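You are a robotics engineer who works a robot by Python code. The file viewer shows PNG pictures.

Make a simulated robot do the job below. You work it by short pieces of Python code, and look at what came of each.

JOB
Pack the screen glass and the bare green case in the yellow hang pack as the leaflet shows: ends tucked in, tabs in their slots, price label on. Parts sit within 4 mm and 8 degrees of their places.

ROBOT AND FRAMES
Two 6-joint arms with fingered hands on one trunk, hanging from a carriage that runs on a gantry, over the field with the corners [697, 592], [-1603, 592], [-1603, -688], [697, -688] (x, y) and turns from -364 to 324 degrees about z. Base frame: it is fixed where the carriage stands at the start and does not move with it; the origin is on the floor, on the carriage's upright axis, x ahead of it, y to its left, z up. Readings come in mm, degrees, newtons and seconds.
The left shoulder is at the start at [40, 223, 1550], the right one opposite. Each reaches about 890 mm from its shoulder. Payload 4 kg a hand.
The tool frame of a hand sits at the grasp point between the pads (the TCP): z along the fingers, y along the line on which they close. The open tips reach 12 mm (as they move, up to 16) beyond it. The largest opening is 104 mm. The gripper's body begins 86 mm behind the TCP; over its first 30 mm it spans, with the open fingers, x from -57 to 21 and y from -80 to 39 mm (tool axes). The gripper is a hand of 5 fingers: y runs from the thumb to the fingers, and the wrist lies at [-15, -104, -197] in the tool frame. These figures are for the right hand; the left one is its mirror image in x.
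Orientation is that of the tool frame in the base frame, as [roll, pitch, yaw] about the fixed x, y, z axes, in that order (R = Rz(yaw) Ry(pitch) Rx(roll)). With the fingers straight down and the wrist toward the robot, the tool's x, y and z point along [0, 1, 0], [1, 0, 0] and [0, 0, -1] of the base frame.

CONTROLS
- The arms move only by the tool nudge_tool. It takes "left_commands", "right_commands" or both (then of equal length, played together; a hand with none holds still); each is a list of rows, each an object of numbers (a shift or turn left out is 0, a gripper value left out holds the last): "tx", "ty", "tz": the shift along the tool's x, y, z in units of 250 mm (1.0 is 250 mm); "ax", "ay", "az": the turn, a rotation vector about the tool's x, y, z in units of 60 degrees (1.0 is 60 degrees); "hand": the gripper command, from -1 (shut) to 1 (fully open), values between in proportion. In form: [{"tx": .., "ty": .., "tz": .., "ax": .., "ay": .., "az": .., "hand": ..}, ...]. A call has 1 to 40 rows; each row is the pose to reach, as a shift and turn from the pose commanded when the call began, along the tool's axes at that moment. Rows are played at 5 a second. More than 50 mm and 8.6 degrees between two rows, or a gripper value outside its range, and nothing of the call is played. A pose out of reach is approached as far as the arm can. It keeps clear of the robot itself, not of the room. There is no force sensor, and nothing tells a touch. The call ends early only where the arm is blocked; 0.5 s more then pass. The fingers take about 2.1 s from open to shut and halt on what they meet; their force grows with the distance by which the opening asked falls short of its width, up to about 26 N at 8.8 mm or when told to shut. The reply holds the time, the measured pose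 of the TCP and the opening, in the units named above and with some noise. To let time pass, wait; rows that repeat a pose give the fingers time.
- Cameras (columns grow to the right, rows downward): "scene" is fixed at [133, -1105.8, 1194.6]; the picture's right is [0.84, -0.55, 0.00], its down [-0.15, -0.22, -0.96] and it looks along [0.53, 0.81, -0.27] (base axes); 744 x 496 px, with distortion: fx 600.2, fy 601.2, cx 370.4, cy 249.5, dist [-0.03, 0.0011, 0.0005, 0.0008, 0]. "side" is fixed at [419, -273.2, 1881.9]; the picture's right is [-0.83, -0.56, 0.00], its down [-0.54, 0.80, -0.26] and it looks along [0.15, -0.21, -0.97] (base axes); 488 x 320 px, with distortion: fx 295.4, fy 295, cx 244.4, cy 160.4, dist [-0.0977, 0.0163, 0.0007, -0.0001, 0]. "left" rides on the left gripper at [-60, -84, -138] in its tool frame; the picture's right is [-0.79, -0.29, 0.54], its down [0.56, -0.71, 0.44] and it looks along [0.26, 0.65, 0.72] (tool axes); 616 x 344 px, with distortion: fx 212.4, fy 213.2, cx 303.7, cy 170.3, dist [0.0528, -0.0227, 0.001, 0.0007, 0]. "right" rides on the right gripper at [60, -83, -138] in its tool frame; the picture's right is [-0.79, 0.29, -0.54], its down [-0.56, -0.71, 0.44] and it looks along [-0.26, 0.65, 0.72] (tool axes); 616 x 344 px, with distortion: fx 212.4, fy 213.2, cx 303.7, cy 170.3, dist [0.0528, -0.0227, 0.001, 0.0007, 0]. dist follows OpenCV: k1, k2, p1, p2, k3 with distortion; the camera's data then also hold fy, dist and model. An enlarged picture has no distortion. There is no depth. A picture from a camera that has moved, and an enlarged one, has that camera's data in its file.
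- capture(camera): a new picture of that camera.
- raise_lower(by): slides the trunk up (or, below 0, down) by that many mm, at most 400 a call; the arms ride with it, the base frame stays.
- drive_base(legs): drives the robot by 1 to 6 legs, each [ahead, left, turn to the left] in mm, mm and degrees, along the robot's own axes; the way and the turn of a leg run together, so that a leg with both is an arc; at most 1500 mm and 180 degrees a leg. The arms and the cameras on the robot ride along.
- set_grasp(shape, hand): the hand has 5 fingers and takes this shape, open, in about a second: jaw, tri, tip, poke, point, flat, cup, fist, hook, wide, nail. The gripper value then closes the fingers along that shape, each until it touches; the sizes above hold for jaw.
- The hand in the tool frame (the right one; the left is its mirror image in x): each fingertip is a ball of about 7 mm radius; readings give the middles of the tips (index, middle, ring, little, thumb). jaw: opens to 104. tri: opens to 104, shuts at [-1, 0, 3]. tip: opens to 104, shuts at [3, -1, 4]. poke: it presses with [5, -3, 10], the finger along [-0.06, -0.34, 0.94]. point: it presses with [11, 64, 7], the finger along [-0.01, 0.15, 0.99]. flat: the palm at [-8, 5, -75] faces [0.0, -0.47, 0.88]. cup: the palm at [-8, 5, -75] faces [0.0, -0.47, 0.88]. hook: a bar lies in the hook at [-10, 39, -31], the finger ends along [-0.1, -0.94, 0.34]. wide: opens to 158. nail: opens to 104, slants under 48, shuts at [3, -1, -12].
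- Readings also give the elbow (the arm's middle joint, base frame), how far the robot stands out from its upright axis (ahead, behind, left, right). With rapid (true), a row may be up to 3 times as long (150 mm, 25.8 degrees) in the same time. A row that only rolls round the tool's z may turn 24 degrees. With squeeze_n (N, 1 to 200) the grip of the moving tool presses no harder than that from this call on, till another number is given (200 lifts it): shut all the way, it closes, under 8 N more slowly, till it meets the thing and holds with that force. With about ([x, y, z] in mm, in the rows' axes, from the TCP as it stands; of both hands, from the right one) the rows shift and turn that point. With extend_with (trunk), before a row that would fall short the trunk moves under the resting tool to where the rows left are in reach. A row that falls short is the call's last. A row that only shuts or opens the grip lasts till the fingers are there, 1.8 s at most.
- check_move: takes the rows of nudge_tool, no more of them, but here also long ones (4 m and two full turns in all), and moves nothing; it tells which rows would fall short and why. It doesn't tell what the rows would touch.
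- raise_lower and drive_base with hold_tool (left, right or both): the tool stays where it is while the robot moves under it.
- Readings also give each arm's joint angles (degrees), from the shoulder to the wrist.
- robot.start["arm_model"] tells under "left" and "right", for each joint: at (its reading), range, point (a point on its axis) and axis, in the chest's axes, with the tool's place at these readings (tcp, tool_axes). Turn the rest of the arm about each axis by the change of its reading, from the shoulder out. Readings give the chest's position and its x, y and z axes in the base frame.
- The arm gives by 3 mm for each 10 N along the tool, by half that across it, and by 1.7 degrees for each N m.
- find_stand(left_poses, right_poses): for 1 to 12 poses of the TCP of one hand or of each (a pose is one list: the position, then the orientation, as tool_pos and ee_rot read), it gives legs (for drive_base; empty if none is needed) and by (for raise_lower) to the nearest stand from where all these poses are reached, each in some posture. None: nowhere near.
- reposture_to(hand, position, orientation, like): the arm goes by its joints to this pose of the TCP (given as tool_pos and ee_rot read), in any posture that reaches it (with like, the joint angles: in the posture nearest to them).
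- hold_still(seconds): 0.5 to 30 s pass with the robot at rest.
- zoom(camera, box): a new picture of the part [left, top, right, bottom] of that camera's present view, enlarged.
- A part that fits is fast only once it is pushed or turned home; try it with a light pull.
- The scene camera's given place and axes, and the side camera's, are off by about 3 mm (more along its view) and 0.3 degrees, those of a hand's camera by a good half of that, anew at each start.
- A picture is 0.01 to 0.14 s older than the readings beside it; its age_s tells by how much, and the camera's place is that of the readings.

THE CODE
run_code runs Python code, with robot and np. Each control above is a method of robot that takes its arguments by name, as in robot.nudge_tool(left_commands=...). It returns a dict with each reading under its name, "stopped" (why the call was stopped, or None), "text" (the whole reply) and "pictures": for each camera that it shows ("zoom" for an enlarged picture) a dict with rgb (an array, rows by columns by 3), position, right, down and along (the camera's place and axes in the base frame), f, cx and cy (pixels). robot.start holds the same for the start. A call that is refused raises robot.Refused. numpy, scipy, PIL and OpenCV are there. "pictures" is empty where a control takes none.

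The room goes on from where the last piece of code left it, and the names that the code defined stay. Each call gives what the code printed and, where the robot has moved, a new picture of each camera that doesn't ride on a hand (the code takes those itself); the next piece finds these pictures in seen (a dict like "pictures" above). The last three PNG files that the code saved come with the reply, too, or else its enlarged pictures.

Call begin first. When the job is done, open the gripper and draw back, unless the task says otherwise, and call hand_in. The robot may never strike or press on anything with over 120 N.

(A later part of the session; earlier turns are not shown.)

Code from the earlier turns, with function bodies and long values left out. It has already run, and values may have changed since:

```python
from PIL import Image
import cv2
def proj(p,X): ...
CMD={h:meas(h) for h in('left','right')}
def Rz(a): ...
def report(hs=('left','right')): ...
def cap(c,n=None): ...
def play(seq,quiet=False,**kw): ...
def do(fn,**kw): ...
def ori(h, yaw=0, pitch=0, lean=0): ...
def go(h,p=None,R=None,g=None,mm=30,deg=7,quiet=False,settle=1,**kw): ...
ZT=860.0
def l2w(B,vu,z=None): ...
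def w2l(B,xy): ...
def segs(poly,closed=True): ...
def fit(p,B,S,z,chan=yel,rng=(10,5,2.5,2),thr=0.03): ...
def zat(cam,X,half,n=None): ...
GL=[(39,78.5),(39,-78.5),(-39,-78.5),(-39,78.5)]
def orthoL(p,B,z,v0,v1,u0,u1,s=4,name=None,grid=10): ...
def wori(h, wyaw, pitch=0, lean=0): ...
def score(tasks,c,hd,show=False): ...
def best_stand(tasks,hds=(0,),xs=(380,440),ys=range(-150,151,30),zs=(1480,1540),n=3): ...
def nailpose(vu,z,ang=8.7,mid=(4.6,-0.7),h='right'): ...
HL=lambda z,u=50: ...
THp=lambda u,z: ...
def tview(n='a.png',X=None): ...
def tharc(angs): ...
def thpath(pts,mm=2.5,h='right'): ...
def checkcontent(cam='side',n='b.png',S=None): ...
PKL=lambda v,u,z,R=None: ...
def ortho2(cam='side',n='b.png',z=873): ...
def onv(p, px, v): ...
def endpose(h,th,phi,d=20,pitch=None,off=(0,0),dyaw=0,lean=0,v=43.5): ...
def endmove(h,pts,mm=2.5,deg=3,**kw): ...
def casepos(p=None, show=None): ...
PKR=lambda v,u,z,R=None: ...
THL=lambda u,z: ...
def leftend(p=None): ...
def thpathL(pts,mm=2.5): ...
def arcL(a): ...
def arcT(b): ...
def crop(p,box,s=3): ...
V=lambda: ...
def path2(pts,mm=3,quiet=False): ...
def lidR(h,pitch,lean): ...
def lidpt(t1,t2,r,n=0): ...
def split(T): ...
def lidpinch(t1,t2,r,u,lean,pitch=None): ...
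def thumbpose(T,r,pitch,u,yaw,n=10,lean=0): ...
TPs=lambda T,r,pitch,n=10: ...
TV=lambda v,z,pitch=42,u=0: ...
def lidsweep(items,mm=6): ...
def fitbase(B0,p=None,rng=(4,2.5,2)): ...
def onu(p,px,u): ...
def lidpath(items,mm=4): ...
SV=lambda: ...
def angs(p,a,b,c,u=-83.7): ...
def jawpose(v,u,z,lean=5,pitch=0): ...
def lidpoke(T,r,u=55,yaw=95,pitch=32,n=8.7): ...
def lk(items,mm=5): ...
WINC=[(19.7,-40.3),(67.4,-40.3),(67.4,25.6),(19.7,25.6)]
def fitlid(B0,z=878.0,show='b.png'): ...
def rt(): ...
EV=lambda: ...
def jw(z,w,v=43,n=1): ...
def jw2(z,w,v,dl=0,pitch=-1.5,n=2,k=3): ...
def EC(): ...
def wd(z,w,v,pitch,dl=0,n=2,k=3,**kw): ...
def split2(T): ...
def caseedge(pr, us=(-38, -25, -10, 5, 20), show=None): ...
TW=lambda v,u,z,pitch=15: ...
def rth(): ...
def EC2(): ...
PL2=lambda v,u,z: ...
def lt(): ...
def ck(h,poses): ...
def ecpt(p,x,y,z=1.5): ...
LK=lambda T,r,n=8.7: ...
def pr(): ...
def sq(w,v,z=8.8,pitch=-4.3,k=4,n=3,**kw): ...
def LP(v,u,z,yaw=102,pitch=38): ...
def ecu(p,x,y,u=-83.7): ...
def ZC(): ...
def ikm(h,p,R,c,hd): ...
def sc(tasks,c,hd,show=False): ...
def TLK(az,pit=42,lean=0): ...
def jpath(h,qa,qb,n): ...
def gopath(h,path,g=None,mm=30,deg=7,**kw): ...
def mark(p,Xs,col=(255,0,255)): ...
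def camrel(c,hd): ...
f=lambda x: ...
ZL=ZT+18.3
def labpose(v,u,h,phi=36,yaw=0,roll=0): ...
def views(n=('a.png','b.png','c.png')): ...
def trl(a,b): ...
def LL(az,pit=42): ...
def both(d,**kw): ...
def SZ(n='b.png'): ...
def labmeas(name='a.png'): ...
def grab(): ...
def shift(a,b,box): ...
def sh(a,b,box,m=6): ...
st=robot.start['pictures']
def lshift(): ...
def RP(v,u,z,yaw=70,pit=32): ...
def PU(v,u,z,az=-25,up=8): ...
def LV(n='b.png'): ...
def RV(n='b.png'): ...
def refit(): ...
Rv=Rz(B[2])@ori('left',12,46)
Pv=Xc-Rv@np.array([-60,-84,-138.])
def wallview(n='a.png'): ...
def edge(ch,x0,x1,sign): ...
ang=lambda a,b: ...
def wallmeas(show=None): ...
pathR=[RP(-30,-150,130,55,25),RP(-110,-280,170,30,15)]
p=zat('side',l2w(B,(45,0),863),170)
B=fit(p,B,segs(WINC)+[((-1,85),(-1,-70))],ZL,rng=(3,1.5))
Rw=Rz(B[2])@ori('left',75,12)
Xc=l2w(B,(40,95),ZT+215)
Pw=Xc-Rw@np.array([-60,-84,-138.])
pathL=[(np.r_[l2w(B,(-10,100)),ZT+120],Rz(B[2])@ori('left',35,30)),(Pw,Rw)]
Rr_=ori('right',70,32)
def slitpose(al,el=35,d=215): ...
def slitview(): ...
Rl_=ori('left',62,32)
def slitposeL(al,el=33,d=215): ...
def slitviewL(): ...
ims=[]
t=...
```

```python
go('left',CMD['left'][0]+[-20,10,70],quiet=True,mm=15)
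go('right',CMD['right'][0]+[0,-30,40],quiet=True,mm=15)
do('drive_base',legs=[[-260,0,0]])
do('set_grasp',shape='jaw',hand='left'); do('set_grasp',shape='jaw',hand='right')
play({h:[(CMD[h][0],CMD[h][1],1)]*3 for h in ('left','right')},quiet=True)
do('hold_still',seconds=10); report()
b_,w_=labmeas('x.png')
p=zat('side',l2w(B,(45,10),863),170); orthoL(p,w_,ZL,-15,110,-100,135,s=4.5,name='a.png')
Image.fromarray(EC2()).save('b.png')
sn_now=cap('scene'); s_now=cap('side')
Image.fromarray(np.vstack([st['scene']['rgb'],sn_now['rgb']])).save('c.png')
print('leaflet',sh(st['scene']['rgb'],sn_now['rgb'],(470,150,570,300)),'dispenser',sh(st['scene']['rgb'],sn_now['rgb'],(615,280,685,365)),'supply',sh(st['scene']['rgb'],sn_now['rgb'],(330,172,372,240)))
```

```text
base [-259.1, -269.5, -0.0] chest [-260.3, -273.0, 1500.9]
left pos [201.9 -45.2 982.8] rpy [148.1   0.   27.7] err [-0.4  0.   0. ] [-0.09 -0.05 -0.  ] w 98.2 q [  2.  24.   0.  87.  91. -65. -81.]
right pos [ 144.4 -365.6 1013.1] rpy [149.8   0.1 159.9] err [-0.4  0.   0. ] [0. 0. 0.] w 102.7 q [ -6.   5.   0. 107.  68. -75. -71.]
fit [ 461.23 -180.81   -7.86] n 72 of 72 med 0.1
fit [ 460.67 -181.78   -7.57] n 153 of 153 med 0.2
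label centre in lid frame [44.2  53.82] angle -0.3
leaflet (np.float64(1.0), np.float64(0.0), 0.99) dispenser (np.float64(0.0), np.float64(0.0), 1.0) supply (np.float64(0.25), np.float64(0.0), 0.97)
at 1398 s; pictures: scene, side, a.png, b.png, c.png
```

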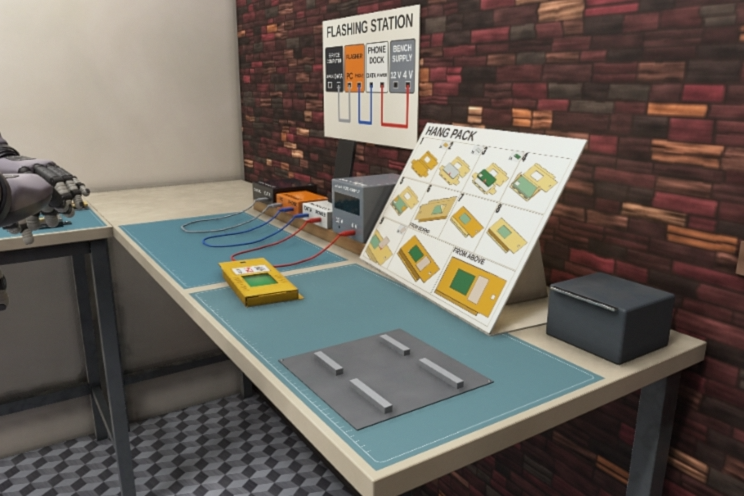

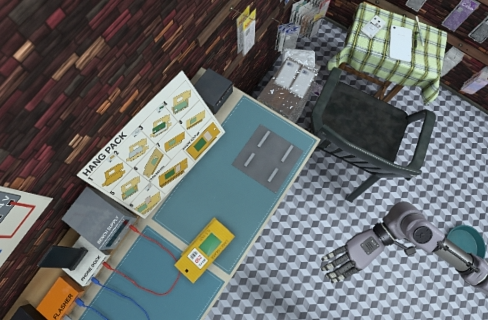

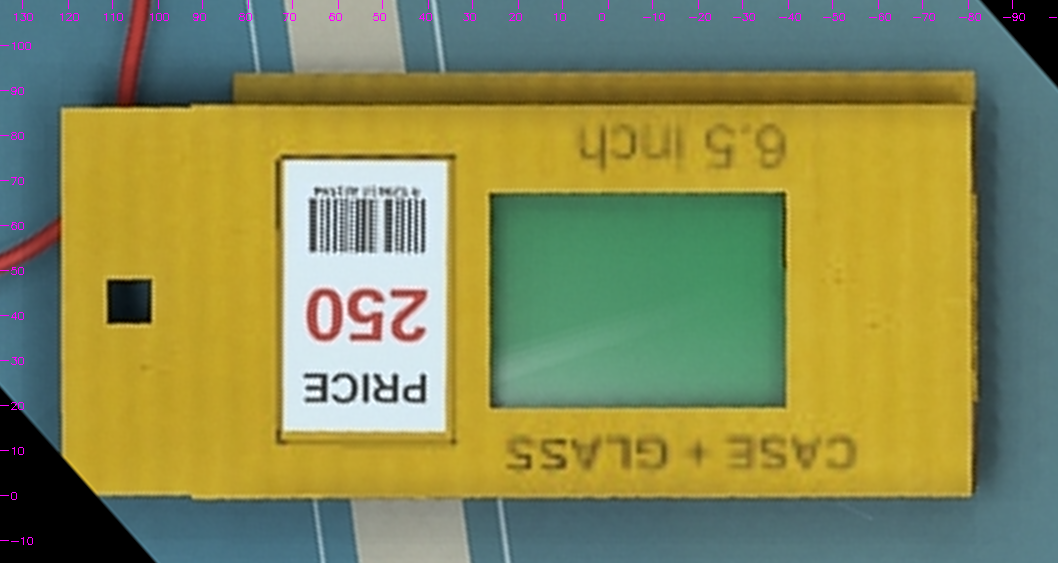

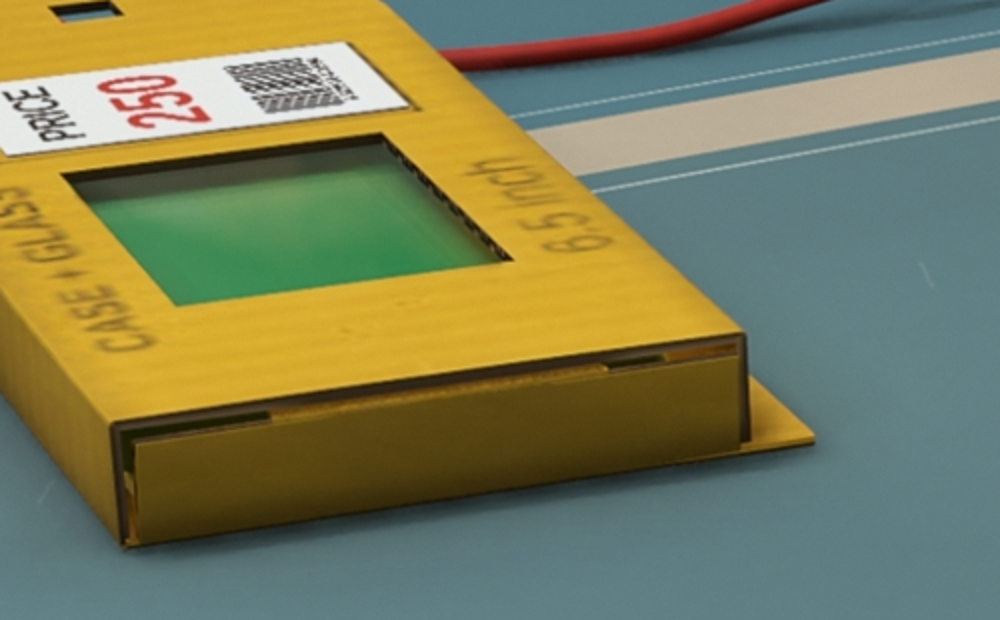

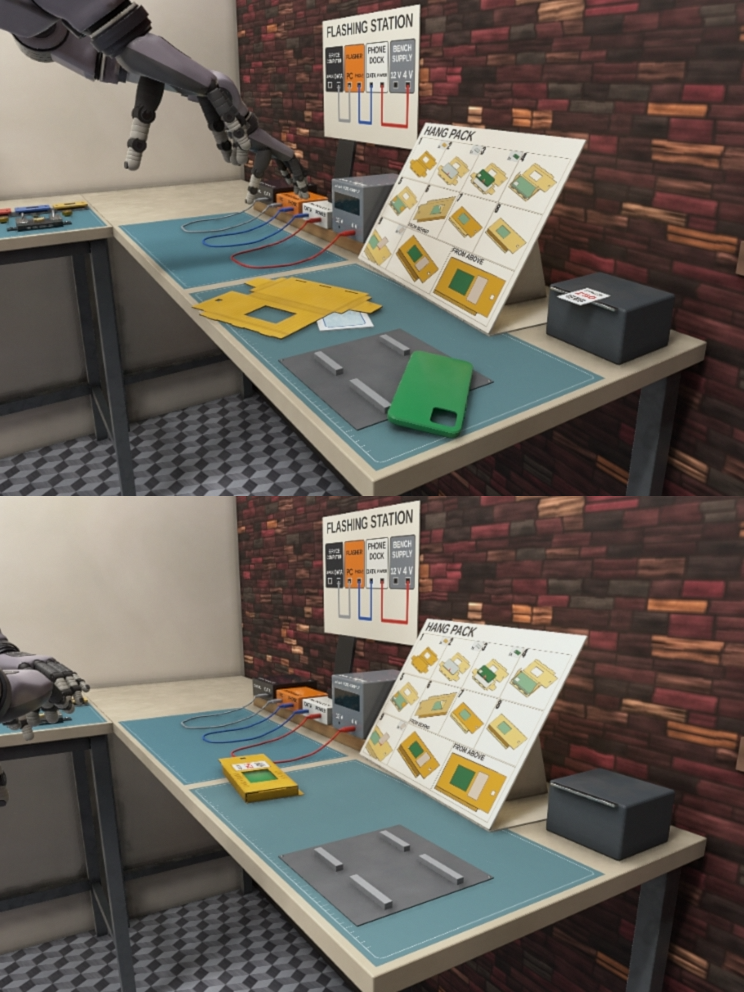

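Request:
hand_in()

```text
Handed in.
```

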